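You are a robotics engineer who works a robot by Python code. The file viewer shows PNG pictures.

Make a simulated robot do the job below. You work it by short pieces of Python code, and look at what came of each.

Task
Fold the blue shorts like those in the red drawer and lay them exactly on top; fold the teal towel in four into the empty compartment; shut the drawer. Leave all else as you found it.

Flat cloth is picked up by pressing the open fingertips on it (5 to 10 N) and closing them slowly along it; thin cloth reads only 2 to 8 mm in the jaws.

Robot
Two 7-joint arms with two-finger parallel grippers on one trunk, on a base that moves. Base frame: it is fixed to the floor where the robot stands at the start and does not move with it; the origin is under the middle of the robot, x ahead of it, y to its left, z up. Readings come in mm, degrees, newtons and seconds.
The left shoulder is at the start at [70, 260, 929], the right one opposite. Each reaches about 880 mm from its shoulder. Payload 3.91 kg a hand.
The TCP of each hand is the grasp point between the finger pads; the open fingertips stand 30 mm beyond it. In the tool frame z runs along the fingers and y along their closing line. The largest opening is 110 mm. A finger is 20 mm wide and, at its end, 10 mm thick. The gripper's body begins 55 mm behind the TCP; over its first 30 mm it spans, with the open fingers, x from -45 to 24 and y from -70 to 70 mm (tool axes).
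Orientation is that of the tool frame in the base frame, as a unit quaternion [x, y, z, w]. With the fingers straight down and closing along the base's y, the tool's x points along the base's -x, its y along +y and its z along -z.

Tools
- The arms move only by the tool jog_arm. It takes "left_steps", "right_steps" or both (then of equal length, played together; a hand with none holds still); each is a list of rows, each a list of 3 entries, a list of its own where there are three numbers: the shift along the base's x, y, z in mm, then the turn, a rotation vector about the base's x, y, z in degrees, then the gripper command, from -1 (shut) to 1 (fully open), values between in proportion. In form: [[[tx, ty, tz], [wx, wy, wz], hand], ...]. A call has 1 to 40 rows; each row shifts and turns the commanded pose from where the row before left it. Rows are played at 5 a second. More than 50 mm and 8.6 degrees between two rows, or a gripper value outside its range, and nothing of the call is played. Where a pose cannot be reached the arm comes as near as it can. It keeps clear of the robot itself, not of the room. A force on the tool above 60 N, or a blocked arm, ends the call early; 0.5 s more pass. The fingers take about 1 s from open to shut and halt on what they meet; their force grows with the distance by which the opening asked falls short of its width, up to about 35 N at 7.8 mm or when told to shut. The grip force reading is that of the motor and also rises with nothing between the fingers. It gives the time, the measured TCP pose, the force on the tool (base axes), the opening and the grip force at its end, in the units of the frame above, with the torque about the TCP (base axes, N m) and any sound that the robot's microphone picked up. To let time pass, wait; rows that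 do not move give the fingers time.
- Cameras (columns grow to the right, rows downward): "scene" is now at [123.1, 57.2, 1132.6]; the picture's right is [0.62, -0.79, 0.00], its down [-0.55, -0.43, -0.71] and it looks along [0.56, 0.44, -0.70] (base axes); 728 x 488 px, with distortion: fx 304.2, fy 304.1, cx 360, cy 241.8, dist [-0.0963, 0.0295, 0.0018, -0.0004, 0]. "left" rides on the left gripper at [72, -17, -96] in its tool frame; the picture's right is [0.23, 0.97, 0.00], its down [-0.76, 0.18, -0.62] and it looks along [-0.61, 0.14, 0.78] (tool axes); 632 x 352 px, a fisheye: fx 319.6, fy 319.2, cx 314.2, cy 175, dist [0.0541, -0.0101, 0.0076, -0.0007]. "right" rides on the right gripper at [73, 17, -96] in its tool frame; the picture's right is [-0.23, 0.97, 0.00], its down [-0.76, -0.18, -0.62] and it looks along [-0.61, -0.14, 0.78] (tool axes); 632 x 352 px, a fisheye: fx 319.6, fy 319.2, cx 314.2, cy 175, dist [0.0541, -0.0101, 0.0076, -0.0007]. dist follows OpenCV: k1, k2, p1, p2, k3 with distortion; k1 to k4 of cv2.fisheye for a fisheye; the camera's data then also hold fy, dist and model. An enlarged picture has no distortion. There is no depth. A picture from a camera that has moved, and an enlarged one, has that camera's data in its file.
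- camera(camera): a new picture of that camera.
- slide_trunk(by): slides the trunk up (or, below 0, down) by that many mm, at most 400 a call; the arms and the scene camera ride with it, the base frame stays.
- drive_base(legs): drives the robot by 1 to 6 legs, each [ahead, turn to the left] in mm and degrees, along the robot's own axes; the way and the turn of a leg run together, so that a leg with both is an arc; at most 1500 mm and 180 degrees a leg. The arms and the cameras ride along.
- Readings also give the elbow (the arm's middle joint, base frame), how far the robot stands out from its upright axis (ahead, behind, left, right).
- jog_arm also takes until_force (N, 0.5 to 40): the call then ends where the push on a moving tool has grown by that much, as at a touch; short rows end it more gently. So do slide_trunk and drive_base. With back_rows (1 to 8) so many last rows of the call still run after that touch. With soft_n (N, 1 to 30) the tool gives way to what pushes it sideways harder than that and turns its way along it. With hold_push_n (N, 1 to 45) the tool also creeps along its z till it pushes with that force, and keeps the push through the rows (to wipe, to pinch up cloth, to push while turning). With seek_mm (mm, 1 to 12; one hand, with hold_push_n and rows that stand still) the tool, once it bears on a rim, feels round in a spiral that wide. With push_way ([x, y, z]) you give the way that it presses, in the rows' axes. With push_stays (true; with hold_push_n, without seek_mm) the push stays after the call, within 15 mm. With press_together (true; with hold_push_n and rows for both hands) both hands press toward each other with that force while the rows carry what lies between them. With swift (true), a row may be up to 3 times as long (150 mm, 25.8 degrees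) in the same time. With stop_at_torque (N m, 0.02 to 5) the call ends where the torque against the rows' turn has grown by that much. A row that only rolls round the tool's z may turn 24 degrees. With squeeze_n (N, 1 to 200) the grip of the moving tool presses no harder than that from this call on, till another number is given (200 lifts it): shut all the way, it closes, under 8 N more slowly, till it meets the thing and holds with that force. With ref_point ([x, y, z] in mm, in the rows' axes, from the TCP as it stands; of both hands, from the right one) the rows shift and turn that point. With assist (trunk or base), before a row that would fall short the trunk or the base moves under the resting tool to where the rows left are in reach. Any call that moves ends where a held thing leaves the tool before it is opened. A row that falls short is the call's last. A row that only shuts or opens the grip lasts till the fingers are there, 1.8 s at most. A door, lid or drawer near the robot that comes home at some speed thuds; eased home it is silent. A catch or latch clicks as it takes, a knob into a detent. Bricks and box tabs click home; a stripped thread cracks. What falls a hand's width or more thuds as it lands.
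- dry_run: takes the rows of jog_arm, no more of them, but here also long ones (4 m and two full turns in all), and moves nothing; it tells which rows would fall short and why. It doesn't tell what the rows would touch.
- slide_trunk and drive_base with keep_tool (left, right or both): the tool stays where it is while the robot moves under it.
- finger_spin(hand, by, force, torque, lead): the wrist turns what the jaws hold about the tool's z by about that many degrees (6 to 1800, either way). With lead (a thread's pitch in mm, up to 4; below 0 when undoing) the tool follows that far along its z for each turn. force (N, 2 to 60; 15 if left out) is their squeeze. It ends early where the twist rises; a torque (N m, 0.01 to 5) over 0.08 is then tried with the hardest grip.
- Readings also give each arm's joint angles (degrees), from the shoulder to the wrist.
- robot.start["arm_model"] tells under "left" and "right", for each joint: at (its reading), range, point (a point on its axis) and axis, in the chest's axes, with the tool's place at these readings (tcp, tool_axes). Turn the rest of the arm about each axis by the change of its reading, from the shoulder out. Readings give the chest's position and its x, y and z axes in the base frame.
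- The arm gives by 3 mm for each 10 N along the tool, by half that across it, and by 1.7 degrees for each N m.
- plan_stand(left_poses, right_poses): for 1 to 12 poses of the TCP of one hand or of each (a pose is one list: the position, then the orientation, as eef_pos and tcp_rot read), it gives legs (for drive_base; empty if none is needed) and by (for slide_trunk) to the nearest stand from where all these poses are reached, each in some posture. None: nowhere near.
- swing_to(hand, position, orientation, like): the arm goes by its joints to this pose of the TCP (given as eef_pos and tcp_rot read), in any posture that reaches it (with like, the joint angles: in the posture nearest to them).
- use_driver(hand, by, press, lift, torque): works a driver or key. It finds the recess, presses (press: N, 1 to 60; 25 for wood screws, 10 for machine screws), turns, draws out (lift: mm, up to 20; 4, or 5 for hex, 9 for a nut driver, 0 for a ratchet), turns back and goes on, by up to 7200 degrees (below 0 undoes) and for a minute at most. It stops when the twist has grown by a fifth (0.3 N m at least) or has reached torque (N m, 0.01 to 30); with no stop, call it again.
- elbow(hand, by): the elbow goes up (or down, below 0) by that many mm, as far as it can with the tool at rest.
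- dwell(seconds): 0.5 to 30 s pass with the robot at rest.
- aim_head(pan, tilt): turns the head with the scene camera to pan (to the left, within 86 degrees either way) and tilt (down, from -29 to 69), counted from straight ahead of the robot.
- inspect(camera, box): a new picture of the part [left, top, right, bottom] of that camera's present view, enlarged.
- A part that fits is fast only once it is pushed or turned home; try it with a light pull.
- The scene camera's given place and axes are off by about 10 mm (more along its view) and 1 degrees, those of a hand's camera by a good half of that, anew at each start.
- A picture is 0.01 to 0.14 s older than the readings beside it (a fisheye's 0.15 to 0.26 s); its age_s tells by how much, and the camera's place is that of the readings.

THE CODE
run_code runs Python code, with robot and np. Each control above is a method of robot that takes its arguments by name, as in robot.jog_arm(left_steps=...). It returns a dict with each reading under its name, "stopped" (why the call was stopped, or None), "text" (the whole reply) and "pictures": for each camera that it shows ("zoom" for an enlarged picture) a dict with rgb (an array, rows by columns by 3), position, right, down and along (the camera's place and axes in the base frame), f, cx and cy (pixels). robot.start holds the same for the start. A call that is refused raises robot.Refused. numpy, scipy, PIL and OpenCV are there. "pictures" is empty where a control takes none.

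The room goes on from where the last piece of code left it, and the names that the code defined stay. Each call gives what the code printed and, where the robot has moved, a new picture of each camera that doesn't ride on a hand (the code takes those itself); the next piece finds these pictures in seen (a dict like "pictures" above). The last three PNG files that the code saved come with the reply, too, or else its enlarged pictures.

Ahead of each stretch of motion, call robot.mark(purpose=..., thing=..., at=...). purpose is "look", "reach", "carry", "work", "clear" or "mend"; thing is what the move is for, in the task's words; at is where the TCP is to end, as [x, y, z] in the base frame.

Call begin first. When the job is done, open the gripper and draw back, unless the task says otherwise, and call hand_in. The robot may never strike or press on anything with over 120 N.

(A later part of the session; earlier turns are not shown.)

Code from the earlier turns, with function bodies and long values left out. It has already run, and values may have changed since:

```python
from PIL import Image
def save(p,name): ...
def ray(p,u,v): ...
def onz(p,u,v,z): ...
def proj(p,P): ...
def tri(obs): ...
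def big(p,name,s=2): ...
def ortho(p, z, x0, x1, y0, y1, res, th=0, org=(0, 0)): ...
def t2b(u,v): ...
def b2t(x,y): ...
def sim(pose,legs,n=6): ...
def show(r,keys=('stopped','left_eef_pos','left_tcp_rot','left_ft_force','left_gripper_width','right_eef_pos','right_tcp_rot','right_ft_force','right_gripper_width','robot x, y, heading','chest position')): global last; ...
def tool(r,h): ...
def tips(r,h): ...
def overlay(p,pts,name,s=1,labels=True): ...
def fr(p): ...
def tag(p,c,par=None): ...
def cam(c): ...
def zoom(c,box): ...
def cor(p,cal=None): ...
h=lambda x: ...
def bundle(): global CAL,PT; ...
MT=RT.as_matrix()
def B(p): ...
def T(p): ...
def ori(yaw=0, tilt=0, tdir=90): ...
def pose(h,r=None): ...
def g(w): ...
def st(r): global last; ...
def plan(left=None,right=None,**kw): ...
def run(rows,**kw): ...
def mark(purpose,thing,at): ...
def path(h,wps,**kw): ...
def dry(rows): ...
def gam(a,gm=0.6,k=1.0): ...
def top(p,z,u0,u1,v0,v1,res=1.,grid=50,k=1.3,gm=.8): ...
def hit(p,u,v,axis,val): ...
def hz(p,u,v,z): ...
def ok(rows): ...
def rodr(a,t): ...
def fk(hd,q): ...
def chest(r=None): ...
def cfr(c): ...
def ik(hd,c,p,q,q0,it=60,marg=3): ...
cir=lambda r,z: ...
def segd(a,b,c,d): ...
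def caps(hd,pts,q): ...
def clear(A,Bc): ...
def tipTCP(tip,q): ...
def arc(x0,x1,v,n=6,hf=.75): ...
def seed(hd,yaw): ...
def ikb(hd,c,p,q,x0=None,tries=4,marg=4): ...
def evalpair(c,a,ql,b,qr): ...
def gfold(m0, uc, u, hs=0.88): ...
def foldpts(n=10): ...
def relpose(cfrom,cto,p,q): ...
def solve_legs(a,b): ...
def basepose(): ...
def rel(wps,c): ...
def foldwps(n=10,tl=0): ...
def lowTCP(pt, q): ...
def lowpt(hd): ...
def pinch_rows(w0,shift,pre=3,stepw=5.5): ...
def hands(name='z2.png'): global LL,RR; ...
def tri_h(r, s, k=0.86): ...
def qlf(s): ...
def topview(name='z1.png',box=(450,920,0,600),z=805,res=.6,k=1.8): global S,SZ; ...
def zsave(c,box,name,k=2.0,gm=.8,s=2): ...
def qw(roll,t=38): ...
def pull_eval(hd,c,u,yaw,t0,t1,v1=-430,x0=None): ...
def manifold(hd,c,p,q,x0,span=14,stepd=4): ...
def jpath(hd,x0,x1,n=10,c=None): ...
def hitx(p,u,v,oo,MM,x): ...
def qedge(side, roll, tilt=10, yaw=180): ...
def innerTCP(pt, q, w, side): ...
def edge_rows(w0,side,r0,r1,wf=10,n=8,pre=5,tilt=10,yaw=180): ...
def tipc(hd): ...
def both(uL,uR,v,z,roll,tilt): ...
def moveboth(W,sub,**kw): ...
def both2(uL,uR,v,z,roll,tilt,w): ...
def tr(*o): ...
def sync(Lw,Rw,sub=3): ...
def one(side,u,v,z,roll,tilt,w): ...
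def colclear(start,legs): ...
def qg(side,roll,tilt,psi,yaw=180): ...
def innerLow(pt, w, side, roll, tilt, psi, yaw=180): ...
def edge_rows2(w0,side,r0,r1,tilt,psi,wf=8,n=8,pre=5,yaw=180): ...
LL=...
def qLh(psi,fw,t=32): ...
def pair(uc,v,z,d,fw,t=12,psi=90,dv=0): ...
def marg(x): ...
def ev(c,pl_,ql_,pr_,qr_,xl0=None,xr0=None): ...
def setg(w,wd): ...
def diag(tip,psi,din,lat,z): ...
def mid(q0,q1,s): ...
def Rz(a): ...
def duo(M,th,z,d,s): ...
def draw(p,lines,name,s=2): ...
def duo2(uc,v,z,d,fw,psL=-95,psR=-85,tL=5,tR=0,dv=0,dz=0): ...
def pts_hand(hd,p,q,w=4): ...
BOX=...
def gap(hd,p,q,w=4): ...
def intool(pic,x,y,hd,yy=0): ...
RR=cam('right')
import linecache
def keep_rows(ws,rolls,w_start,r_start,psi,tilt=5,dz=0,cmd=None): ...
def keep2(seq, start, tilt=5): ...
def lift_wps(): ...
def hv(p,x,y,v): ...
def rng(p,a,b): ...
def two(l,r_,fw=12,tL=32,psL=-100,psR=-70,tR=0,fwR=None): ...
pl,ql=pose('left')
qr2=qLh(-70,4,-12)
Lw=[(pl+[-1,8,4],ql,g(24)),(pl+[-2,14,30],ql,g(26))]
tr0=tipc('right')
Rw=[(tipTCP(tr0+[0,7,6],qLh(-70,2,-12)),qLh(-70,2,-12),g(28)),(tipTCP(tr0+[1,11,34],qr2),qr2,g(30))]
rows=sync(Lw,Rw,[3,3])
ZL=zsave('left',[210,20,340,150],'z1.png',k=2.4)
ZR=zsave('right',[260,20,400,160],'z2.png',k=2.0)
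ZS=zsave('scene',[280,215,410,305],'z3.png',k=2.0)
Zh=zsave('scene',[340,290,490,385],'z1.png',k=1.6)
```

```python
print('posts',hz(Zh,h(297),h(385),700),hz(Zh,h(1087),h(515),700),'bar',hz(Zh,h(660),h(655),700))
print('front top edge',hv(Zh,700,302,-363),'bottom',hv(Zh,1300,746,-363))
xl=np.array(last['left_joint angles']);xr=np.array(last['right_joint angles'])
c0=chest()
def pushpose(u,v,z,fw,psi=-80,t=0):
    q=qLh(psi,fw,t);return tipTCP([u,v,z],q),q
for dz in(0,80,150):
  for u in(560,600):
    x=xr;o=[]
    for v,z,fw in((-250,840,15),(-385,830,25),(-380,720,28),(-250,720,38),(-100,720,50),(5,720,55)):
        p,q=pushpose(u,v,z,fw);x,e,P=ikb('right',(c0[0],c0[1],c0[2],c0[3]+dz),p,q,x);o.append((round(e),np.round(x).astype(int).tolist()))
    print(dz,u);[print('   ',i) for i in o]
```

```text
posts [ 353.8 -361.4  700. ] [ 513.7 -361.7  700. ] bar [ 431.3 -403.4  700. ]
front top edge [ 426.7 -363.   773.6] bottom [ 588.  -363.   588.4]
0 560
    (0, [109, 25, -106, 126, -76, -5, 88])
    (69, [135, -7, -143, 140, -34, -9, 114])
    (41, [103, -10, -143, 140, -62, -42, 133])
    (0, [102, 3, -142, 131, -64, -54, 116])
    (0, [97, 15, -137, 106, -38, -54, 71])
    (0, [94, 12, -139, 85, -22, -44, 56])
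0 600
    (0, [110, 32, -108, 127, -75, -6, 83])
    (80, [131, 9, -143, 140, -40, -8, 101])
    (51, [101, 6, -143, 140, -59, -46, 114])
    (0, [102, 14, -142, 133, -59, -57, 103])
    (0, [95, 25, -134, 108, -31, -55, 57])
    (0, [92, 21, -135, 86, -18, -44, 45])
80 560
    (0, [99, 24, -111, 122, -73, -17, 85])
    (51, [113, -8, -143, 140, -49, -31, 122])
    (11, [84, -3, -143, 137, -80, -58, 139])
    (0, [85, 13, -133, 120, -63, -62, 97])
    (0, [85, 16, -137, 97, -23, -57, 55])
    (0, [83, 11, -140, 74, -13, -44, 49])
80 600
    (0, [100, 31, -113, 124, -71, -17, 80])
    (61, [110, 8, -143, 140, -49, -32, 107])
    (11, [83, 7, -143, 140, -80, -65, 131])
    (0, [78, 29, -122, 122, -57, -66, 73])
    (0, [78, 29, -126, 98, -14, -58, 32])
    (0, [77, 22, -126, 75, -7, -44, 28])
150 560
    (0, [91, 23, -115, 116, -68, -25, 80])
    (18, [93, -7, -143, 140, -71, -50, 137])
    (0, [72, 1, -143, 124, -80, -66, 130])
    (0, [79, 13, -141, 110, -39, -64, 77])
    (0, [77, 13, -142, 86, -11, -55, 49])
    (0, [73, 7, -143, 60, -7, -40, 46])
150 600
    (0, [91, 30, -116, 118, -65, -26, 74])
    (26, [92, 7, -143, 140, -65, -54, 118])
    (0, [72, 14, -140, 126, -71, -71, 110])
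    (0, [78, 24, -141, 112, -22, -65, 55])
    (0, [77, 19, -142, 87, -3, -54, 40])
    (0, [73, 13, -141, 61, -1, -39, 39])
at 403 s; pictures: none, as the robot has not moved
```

```python
for u,psi in((435,-75),(435,-90),(470,-80),(400,-80)):
    x=xr;o=[]
    for v,z,fw in((-170,790,8),(-300,815,14),(-385,800,20),(-378,735,22),(-250,735,34),(-100,735,48),(5,735,54)):
        p,q=pushpose(u,v,z,fw,psi);x,e,P=ikb('right',c0,p,q,x);o.append((round(e),np.round(x).astype(int).tolist()))
    print(u,psi);[print('   ',i) for i in o]
```

```text
435 -75
    (0, [102, 4, -109, 87, -71, 4, 68])
    (0, [105, 3, -103, 123, -78, -6, 103])
    (2, [126, -19, -123, 140, -52, -17, 133])
    (0, [103, -17, -122, 136, -75, -27, 136])
    (0, [101, -9, -126, 120, -72, -35, 114])
    (0, [97, -3, -129, 96, -57, -44, 84])
    (0, [93, -4, -134, 74, -39, -39, 64])
435 -90
    (0, [100, 4, -106, 87, -74, 3, 81])
    (0, [104, 4, -102, 123, -80, -6, 118])
    (2, [126, -19, -123, 140, -52, -17, 148])
    (0, [103, -17, -122, 136, -75, -27, 151])
    (0, [101, -9, -126, 120, -72, -35, 129])
    (0, [97, -3, -129, 96, -57, -44, 99])
    (0, [93, -4, -134, 74, -39, -39, 79])
470 -80
    (0, [101, 9, -109, 91, -72, 3, 71])
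    (0, [105, 9, -104, 127, -78, -7, 107])
    (18, [131, -19, -133, 140, -39, -16, 131])
    (2, [110, -19, -132, 140, -61, -32, 140])
    (0, [108, -10, -136, 124, -60, -37, 119])
    (0, [102, -4, -140, 100, -48, -43, 93])
    (0, [97, -3, -143, 79, -33, -37, 74])
400 -80
    (0, [101, -1, -108, 82, -72, 5, 73])
    (0, [104, -1, -101, 118, -80, -5, 108])
    (0, [109, -15, -106, 136, -80, -12, 139])
    (0, [100, -19, -116, 130, -80, -23, 139])
    (0, [98, -11, -121, 114, -77, -33, 118])
    (0, [95, -7, -126, 91, -60, -43, 88])
    (0, [91, -8, -131, 69, -41, -38, 68])
at 403 s; pictures: none, as the robot has not moved
```

```python
pl,ql=pose('left');pr,qr=pose('right')
for dz in(0,20,40,60,80,100,120): print(dz,gap('left',pl+[0,0,dz],ql,26),gap('right',pr+[0,0,dz],qr,31))
for dz in(100,130):
    x=xr;o=[]
    for v,z,fw in((-220,815,10),(-330,815,16),(-385,790,20),(-378,735,22),(-250,735,32),(-100,735,46),(5,735,52)):
        p,q=pushpose(435,v,z,fw,-78);x,e,P=ikb('right',(c0[0],c0[1],c0[2],c0[3]+dz),p,q,x);o.append((round(e),np.round(x).astype(int).tolist()))
    print(dz);[print('   ',i) for i in o]
```

```text
0 ('leftwall', 26) ('top', 25)
20 ('leftwall', 26) ('top', 25)
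40 ('leftwall', 35) ('top', 25)
60 ('top', 44) ('top', 27)
80 ('top', 45) ('top', 39)
100 ('top', 53) ('top', 56)
120 ('top', 67) ('top', 67)
100
    (0, [92, 5, -109, 97, -71, -10, 79])
    (0, [92, -1, -111, 123, -80, -23, 112])
    (0, [92, -15, -123, 131, -80, -31, 135])
    (0, [84, -15, -129, 123, -79, -40, 130])
    (0, [86, -6, -128, 107, -68, -44, 103])
    (0, [85, -3, -133, 84, -45, -47, 74])
    (0, [81, -7, -139, 60, -29, -36, 60])
130
    (0, [89, 5, -110, 95, -69, -13, 77])
    (0, [87, -1, -113, 120, -79, -27, 109])
    (0, [87, -14, -125, 127, -80, -35, 131])
    (0, [80, -13, -131, 118, -77, -43, 125])
    (0, [82, -5, -130, 103, -64, -47, 98])
    (0, [81, -5, -136, 79, -40, -47, 72])
    (0, [77, -9, -142, 53, -26, -35, 60])
at 403 s; pictures: none, as the robot has not moved
```

```python
pl,ql=pose('left');pr,qr=pose('right')
mark('clear','teal towel',pl+[0,0,100])
r=robot.slide_trunk(by=100);st(r)
pl,ql=pose('left')
RP=[(398,-205,812,8,-72,-6,g(20)),(428,-325,818,15,-76,0,g(8)),(435,-386,788,20,-78,0,-1),(435,-380,735,22,-78,0,-1)]
Rw=[pushpose(u,v,z,fw,ps,t)+(gg,) for u,v,z,fw,ps,t,gg in RP]
qa=qLh(-95,0,3)
Lw=[(tipTCP([150,-165,810],qLh(-95,-4,3)),qLh(-95,-4,3),g(40)),(tipTCP([140,-205,860],qa),qa,g(60)),(tipTCP([135,-220,885],qa),qa,g(70)),(tipTCP([135,-222,890],qa),qa,g(70))]
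for a,b in zip(Lw,Rw): print(gap('left',a[0],a[1],60),gap('right',b[0],b[1],4))
rows=sync(Lw,Rw,[3,3,3,3])
if ok(rows):
    mark('reach','red drawer',Rw[-1][0]);r=run(rows)
    print(tipc('right'))
    topview('z1.png',box=(50,820,-340,30),z=625,res=.55,k=2.0)
    hands()
```

```text
t 405.1 stopped None base [ 383.6 -730.1] 88.8 chest z 1181.0
  left [ 152.4 -123.3  784.7] z [0.05, -0.13, -0.99] y [-0.09, -0.99, 0.12] F [ 0.1 -0.2 -0.5] w 24.4 gf 0.0 J [90, 18, -125, 63, -60, 22, -134]
  right [ 375.3 -100.1  795.7] z [-0.2, -0.01, -0.98] y [0.34, -0.94, -0.06] F [-0.1 -0.2  0.2] w 30.8 gf 0.1 J [87, -12, -129, 42, -48, 31, 46]
   ['stops so far: 1, the hardest at 76 N']
('leftwall', 81) ('red', 117)
('leftwall', 114) ('red', 30)
('red', 130) ('red', 13)
('red', 133) ('red', 4)
12 rows: every row is in reach
t 408.2 stopped None base [ 383.6 -730.1] 88.8 chest z 1180.7
  left [ 133.7 -221.8  921.2] z [0.05, -0.0, -1.0] y [-0.09, -1.0, -0.0] F [ 0.1 -0.1 -0.6] w 70.2 gf 0.1 J [107, 37, -116, 109, -67, 9, -112]
  right [ 435.4 -391.5  764.2] z [0.0, 0.38, -0.93] y [0.2, -0.91, -0.37] F [ 0.3 -0.1 -0.1] w 0.0 gf 27.0 J [88, -18, -134, 124, -72, -39, 132]
   ["left joints allow a turn about the tool's z of: [60.0, -280.0]", "right joints allow a turn about the tool's z of: [40.0, -300.0]", 'stops so far: 1, the hardest at 76 N']
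[ 435.5 -380.2  736.4]
at 408 s; pictures: scene, z1.png, z2.png
```

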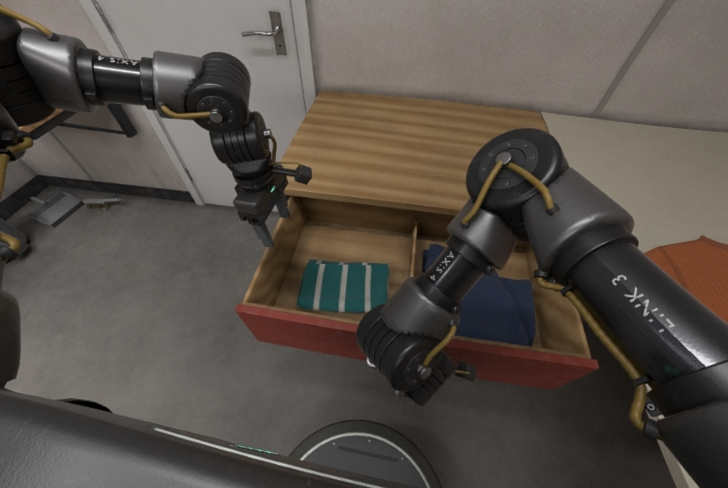

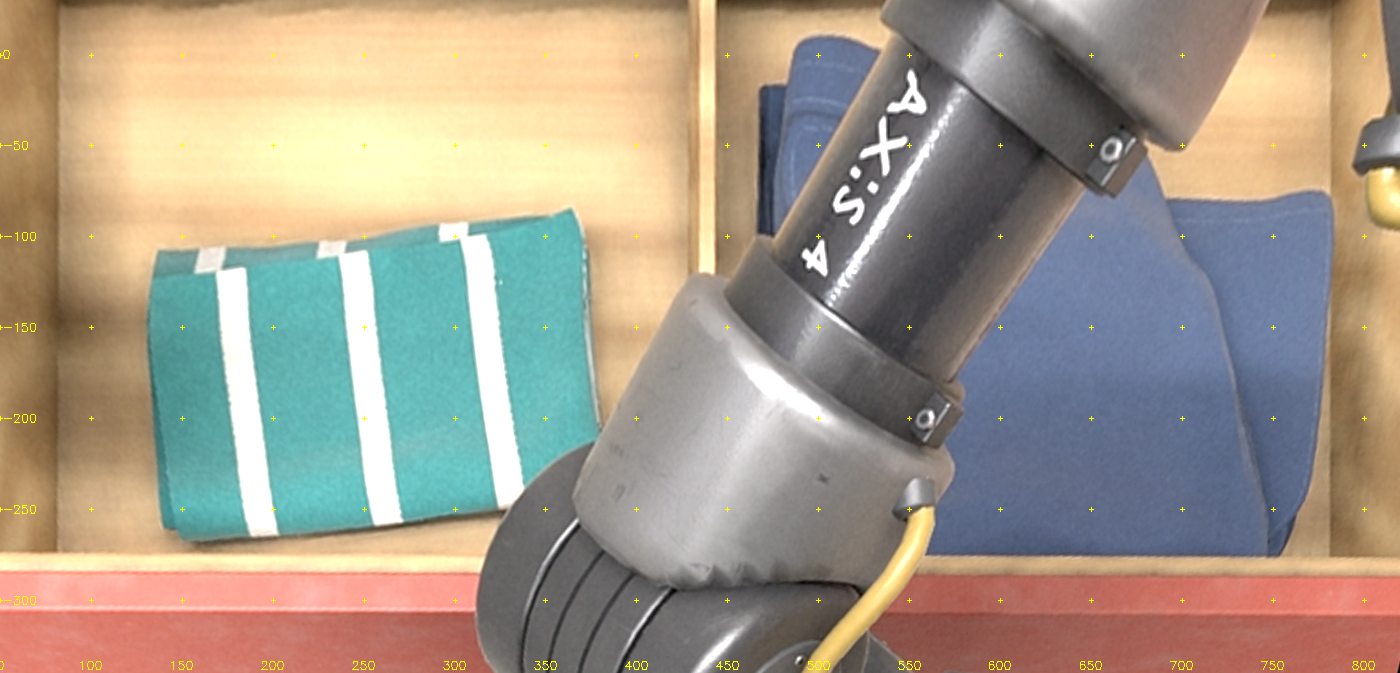

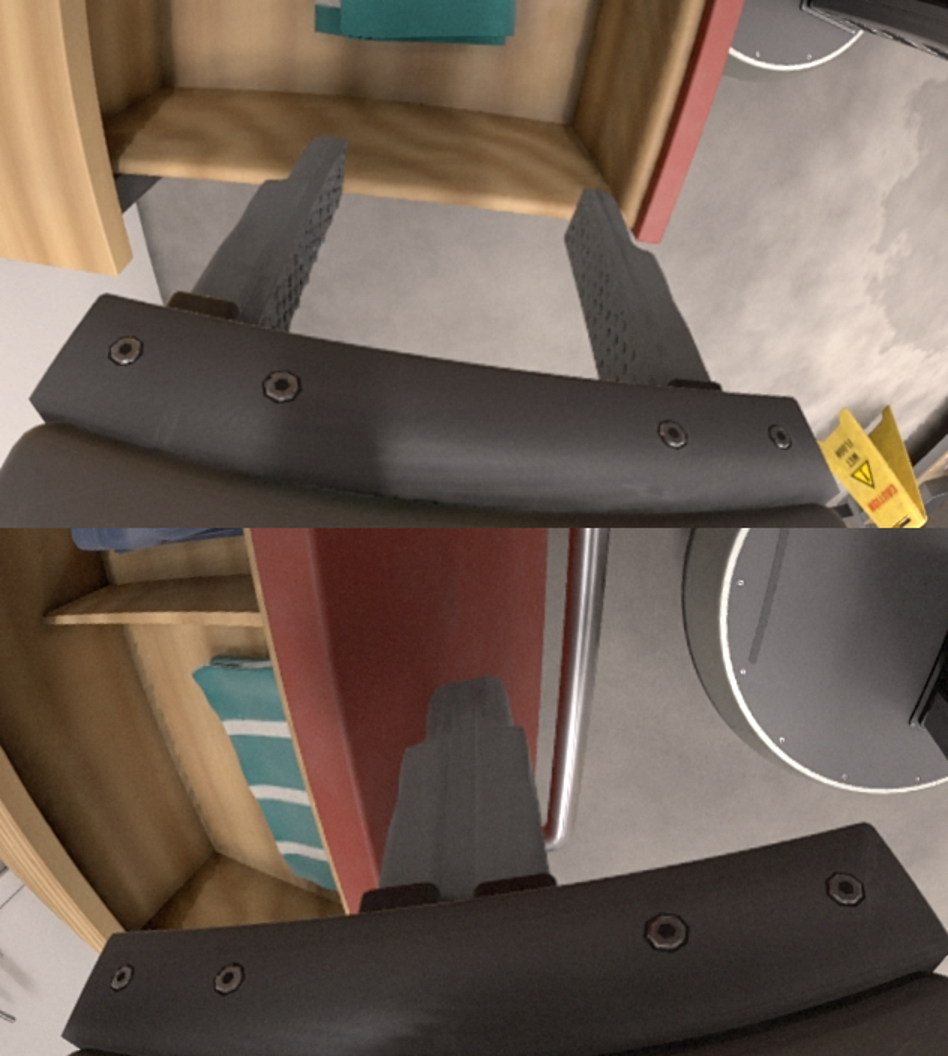

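```python
vs=np.cumsum([4,4,6,9,13,17]+[20]*13+[16,12,8,5])-380
print(vs[-1],len(vs))
pp,qq=pushpose(435,-380,735,22,-78);rr=[]
for v in vs:
    fw=np.interp(v,[-366,-70],[22,50]);p,q=pushpose(435,v,735-np.interp(v,[-366,-70],[0,4]),fw,-78)
    rr.append([(MT@(p-pp)).tolist(),(MT@(q*qq.inv()).as_rotvec(degrees=True)).tolist(),-1]);pp,qq=p,q
endp=pp+[0,36,0]
BOXsave=dict(BOX)
for k in('leftwall','front','red','divider','shorts'): BOX.pop(k)
print('clear of table at the end',gap('right',endp,qq,0))
rows={'right_steps':rr}
if ok({'right_steps':rr+[[(MT@[0,36,0]).tolist(),[0,0,0],-1]]}):
    mark('work','red drawer',endp);r=run(rows)
    print(tipc('right'));hands()
```

```text
-26 23
clear of table at the end ('top', 9)
24 rows: every row is in reach
t 413.1 stopped None base [ 383.7 -730.2] 88.8 chest z 1180.3
  left [ 133.9 -222.8  921.9] z [0.05, -0.0, -1.0] y [-0.09, -1.0, -0.0] F [ 0.1 -0.  -0.5] w 70.2 gf 0.1 J [107, 37, -116, 109, -67, 9, -112]
  right [436.  -54.1 751.1] z [0.0, 0.77, -0.64] y [0.21, -0.63, -0.75] F [  2.7 -12.    0.9] w 0.0 gf 27.4 J [78, 0, -126, 68, -33, -46, 52]
   ["right joints allow a turn about the tool's z of: [270.0, -240.0]", 'stops so far: 1, the hardest at 76 N']
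[436.1 -31.1 731.8]
at 413 s; pictures: scene, z2.png
```

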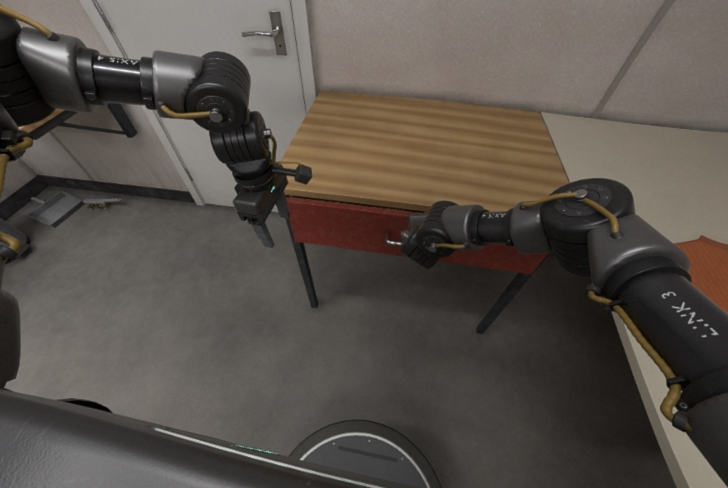

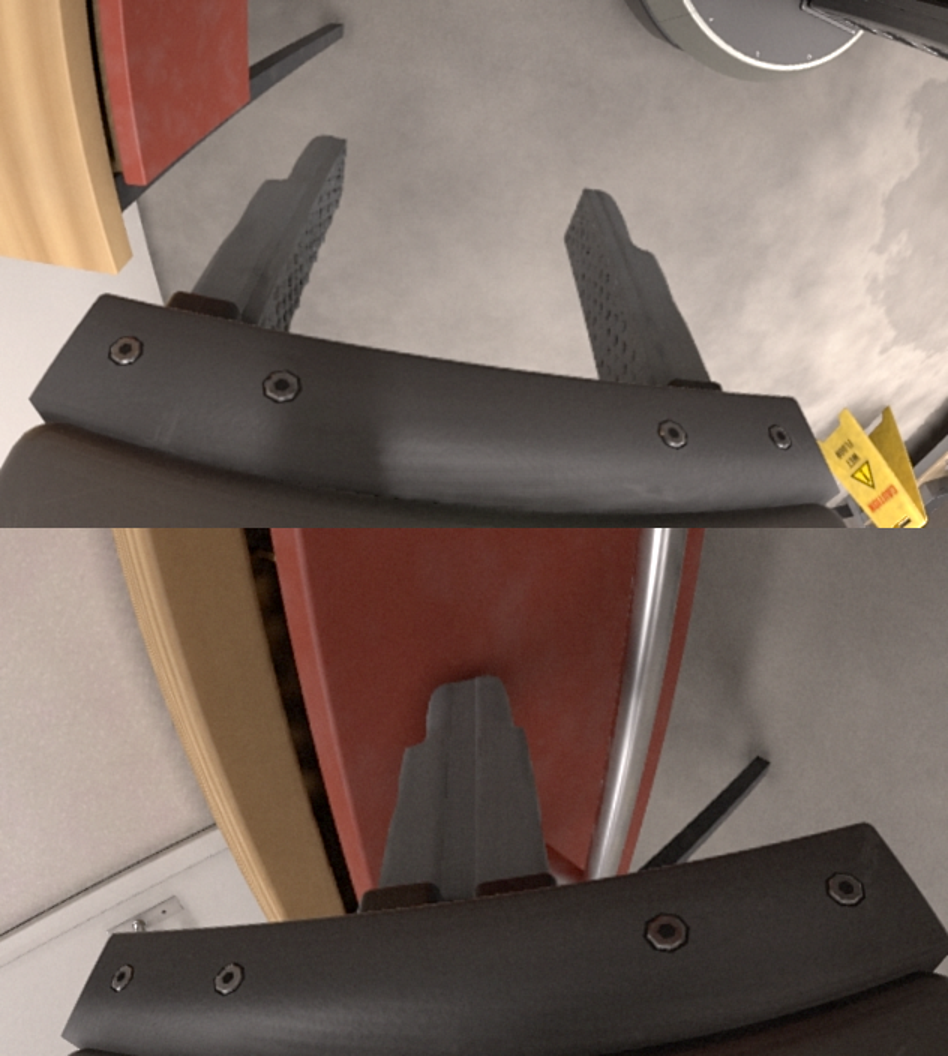

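```python
steps=[4,4,4,3,3,2.5,2,2,1.5,1.5]+[1]*16
vs=np.cumsum(steps)-26
pp,qq=pushpose(435,-26,731,50,-78);rr=[]
for v in vs:
    fw=np.interp(v,[-26,-8],[50,55]);p,q=pushpose(435,v,731-np.interp(v,[-26,-8],[0,.5]),fw,-78)
    rr.append([(MT@(p-pp)).tolist(),(MT@(q*qq.inv()).as_rotvec(degrees=True)).tolist(),-1]);pp,qq=p,q
print(vs[-1],gap('right',*pushpose(435,5,731,55,-78),0))
rows={'right_steps':rr}
if ok(rows):
    r=run(rows,until_force=10)
    print(tipc('right'));hands()
    Zh=zsave('scene',[270,170,570,300],'z1.png',k=1.6)
```

```text
17.5 ('top', 10)
26 rows: every row is in reach
t 418.1 stopped stopped in row 22 (right hand): the force on the tool changed by as much as was asked; the commanded pose now lies on the row's line, as far along as the tool got base [ 383.6 -730. ] 88.8 chest z 1181.0
  left [ 133.9 -222.9  922. ] z [0.05, -0.0, -1.0] y [-0.09, -1.0, -0.0] F [-0.3 -0.3 -0.6] w 70.2 gf 0.1 J [107, 37, -116, 109, -67, 9, -112]
  right [435.9 -22.  748.5] z [0.01, 0.82, -0.57] y [0.21, -0.56, -0.8] F [ 2.6 -6.1 -0.1] w 0.0 gf 26.6 J [74, -1, -124, 60, -24, -47, 41]
   ["right joints allow a turn about the tool's z of: [240.0, -240.0]", 'stops so far: 1, the hardest at 76 N', "stopped in row 22 (right hand): the force on the tool changed by as much as was asked; the commanded pose now lies on the row's line, as far along as the tool got"]
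[436.1   2.6 731.3]
at 418 s; pictures: scene, z2.png, z1.png
```

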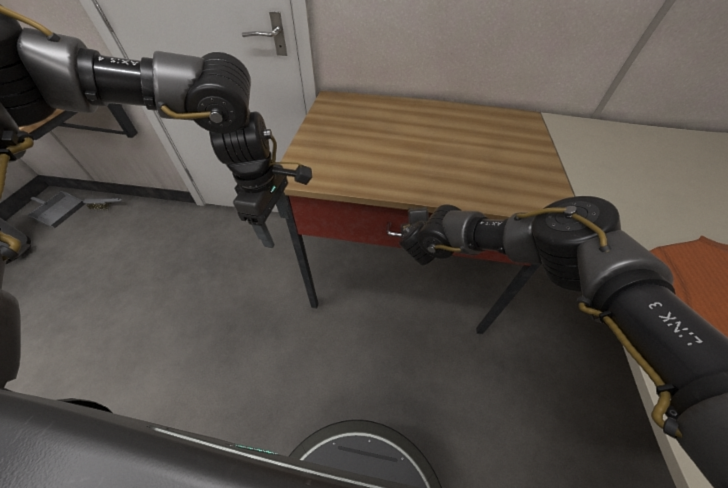

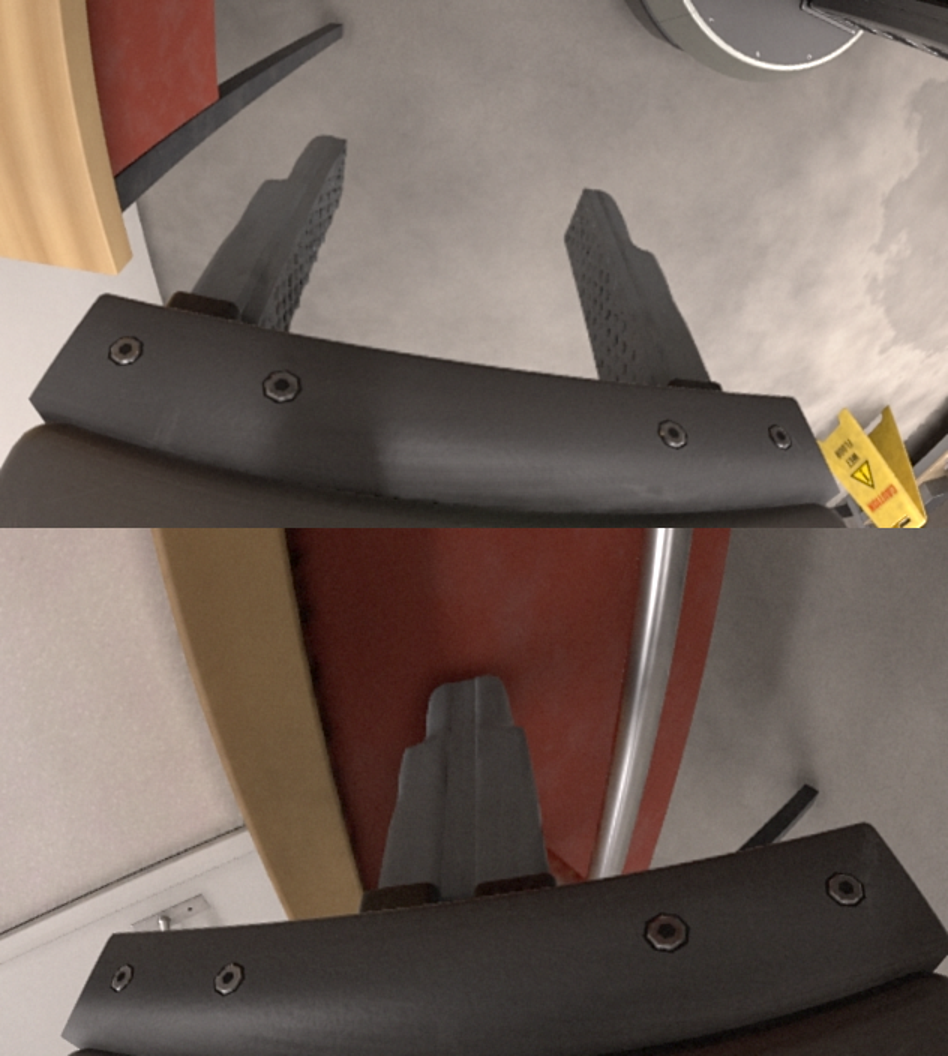

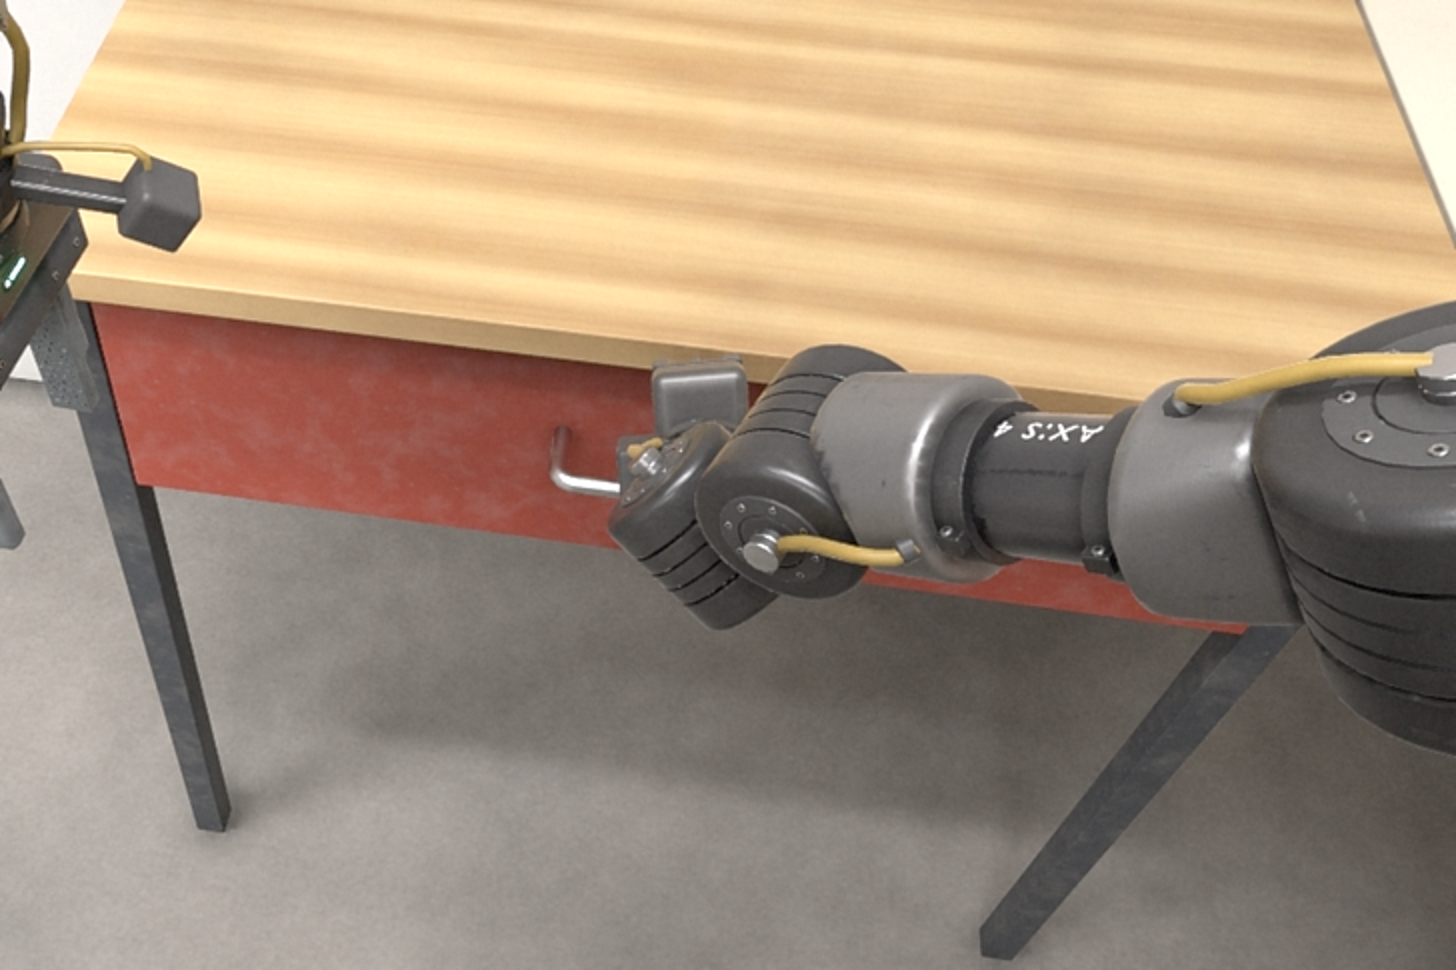

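```python
Rw=[pushpose(440,-55,755,52,-78)+(g(10),),pushpose(500,-150,830,35,-80)+(g(50),),pushpose(570,-210,890,15,-85)+(g(70),)]
rows=sync(None,Rw,[2,3,4])
if ok(rows):
    mark('clear','red drawer',Rw[-1][0]);r=run(rows)
    S=cam('scene');Zh=zsave('scene',[270,170,570,300],'z1.png',k=1.6)
    Zh2=zsave('scene',[375,205,465,265],'z2.png',k=1.8)
```

```text
10 rows: every row is in reach
t 420.5 stopped None base [ 383.7 -730.2] 88.8 chest z 1181.1
  left [ 134.1 -221.8  921.2] z [0.05, -0.0, -1.0] y [-0.09, -1.0, -0.0] F [ 0.2 -0.3 -0.2] w 70.2 gf 0.1 J [107, 37, -116, 109, -67, 9, -112]
  right [ 568.6 -216.6  919.6] z [-0.01, 0.27, -0.96] y [0.09, -0.96, -0.27] F [0.  0.1 0.1] w 70.2 gf 0.0 J [104, 25, -112, 115, -69, -11, 82]
   ["right joints allow a turn about the tool's z of: [90.0, -260.0]", 'stops so far: 1, the hardest at 76 N']
at 421 s; pictures: scene, z1.png, z2.png
```

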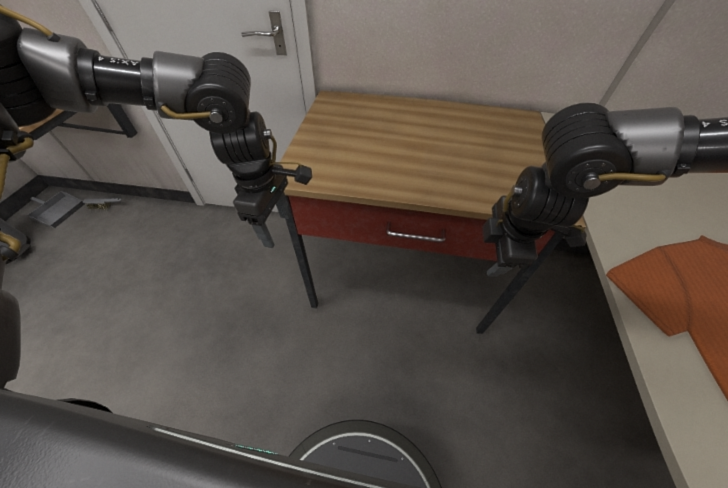

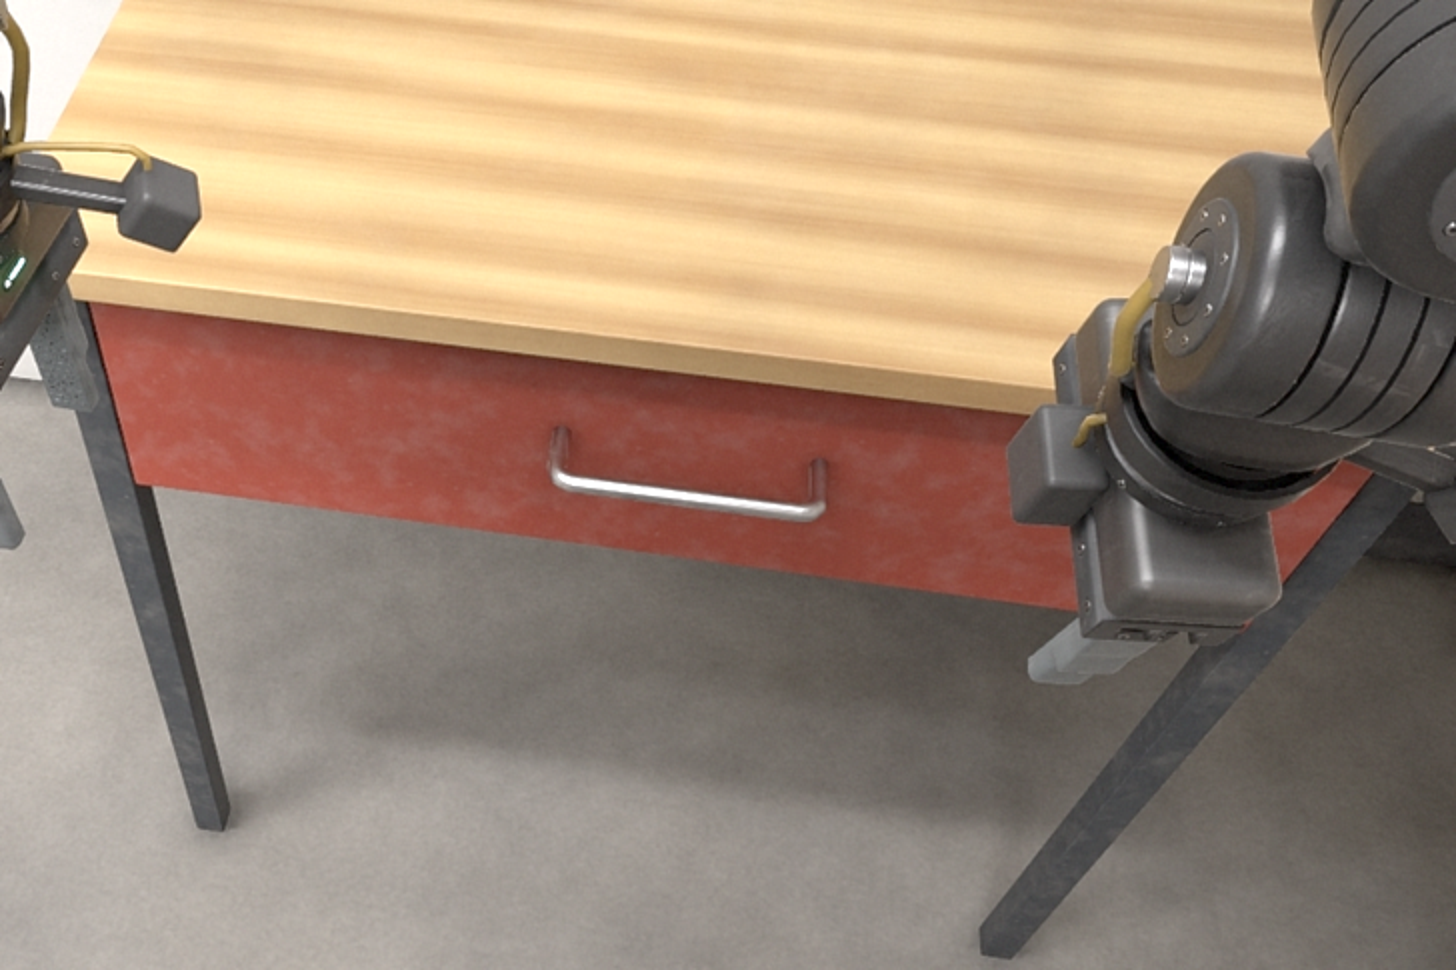

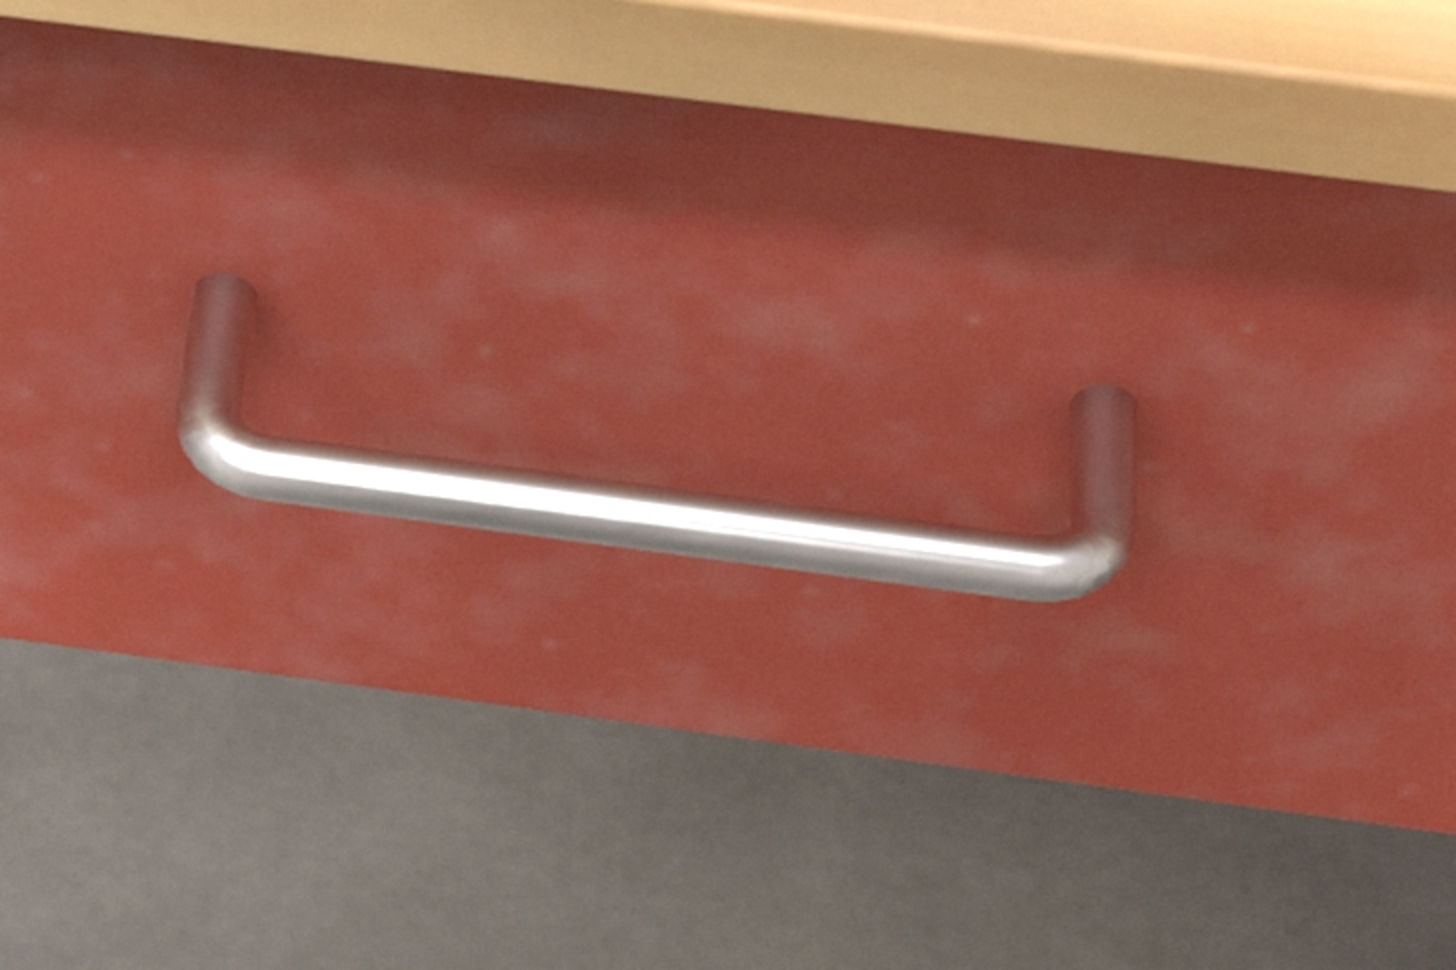

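```python
print('bar',hz(Zh2,h(660),h(522),700),'(shut: v=-32)','posts',hz(Zh2,h(225),h(285),700),hz(Zh2,h(1103),h(398),700))
```

```text
bar [436.9 -34.  700. ] (shut: v=-32) posts [354.8   9.1 700. ] [514.   8. 700.]
at 421 s; pictures: none, as the robot has not moved
```

Request:
hand_in()

```text
Handed in.
```

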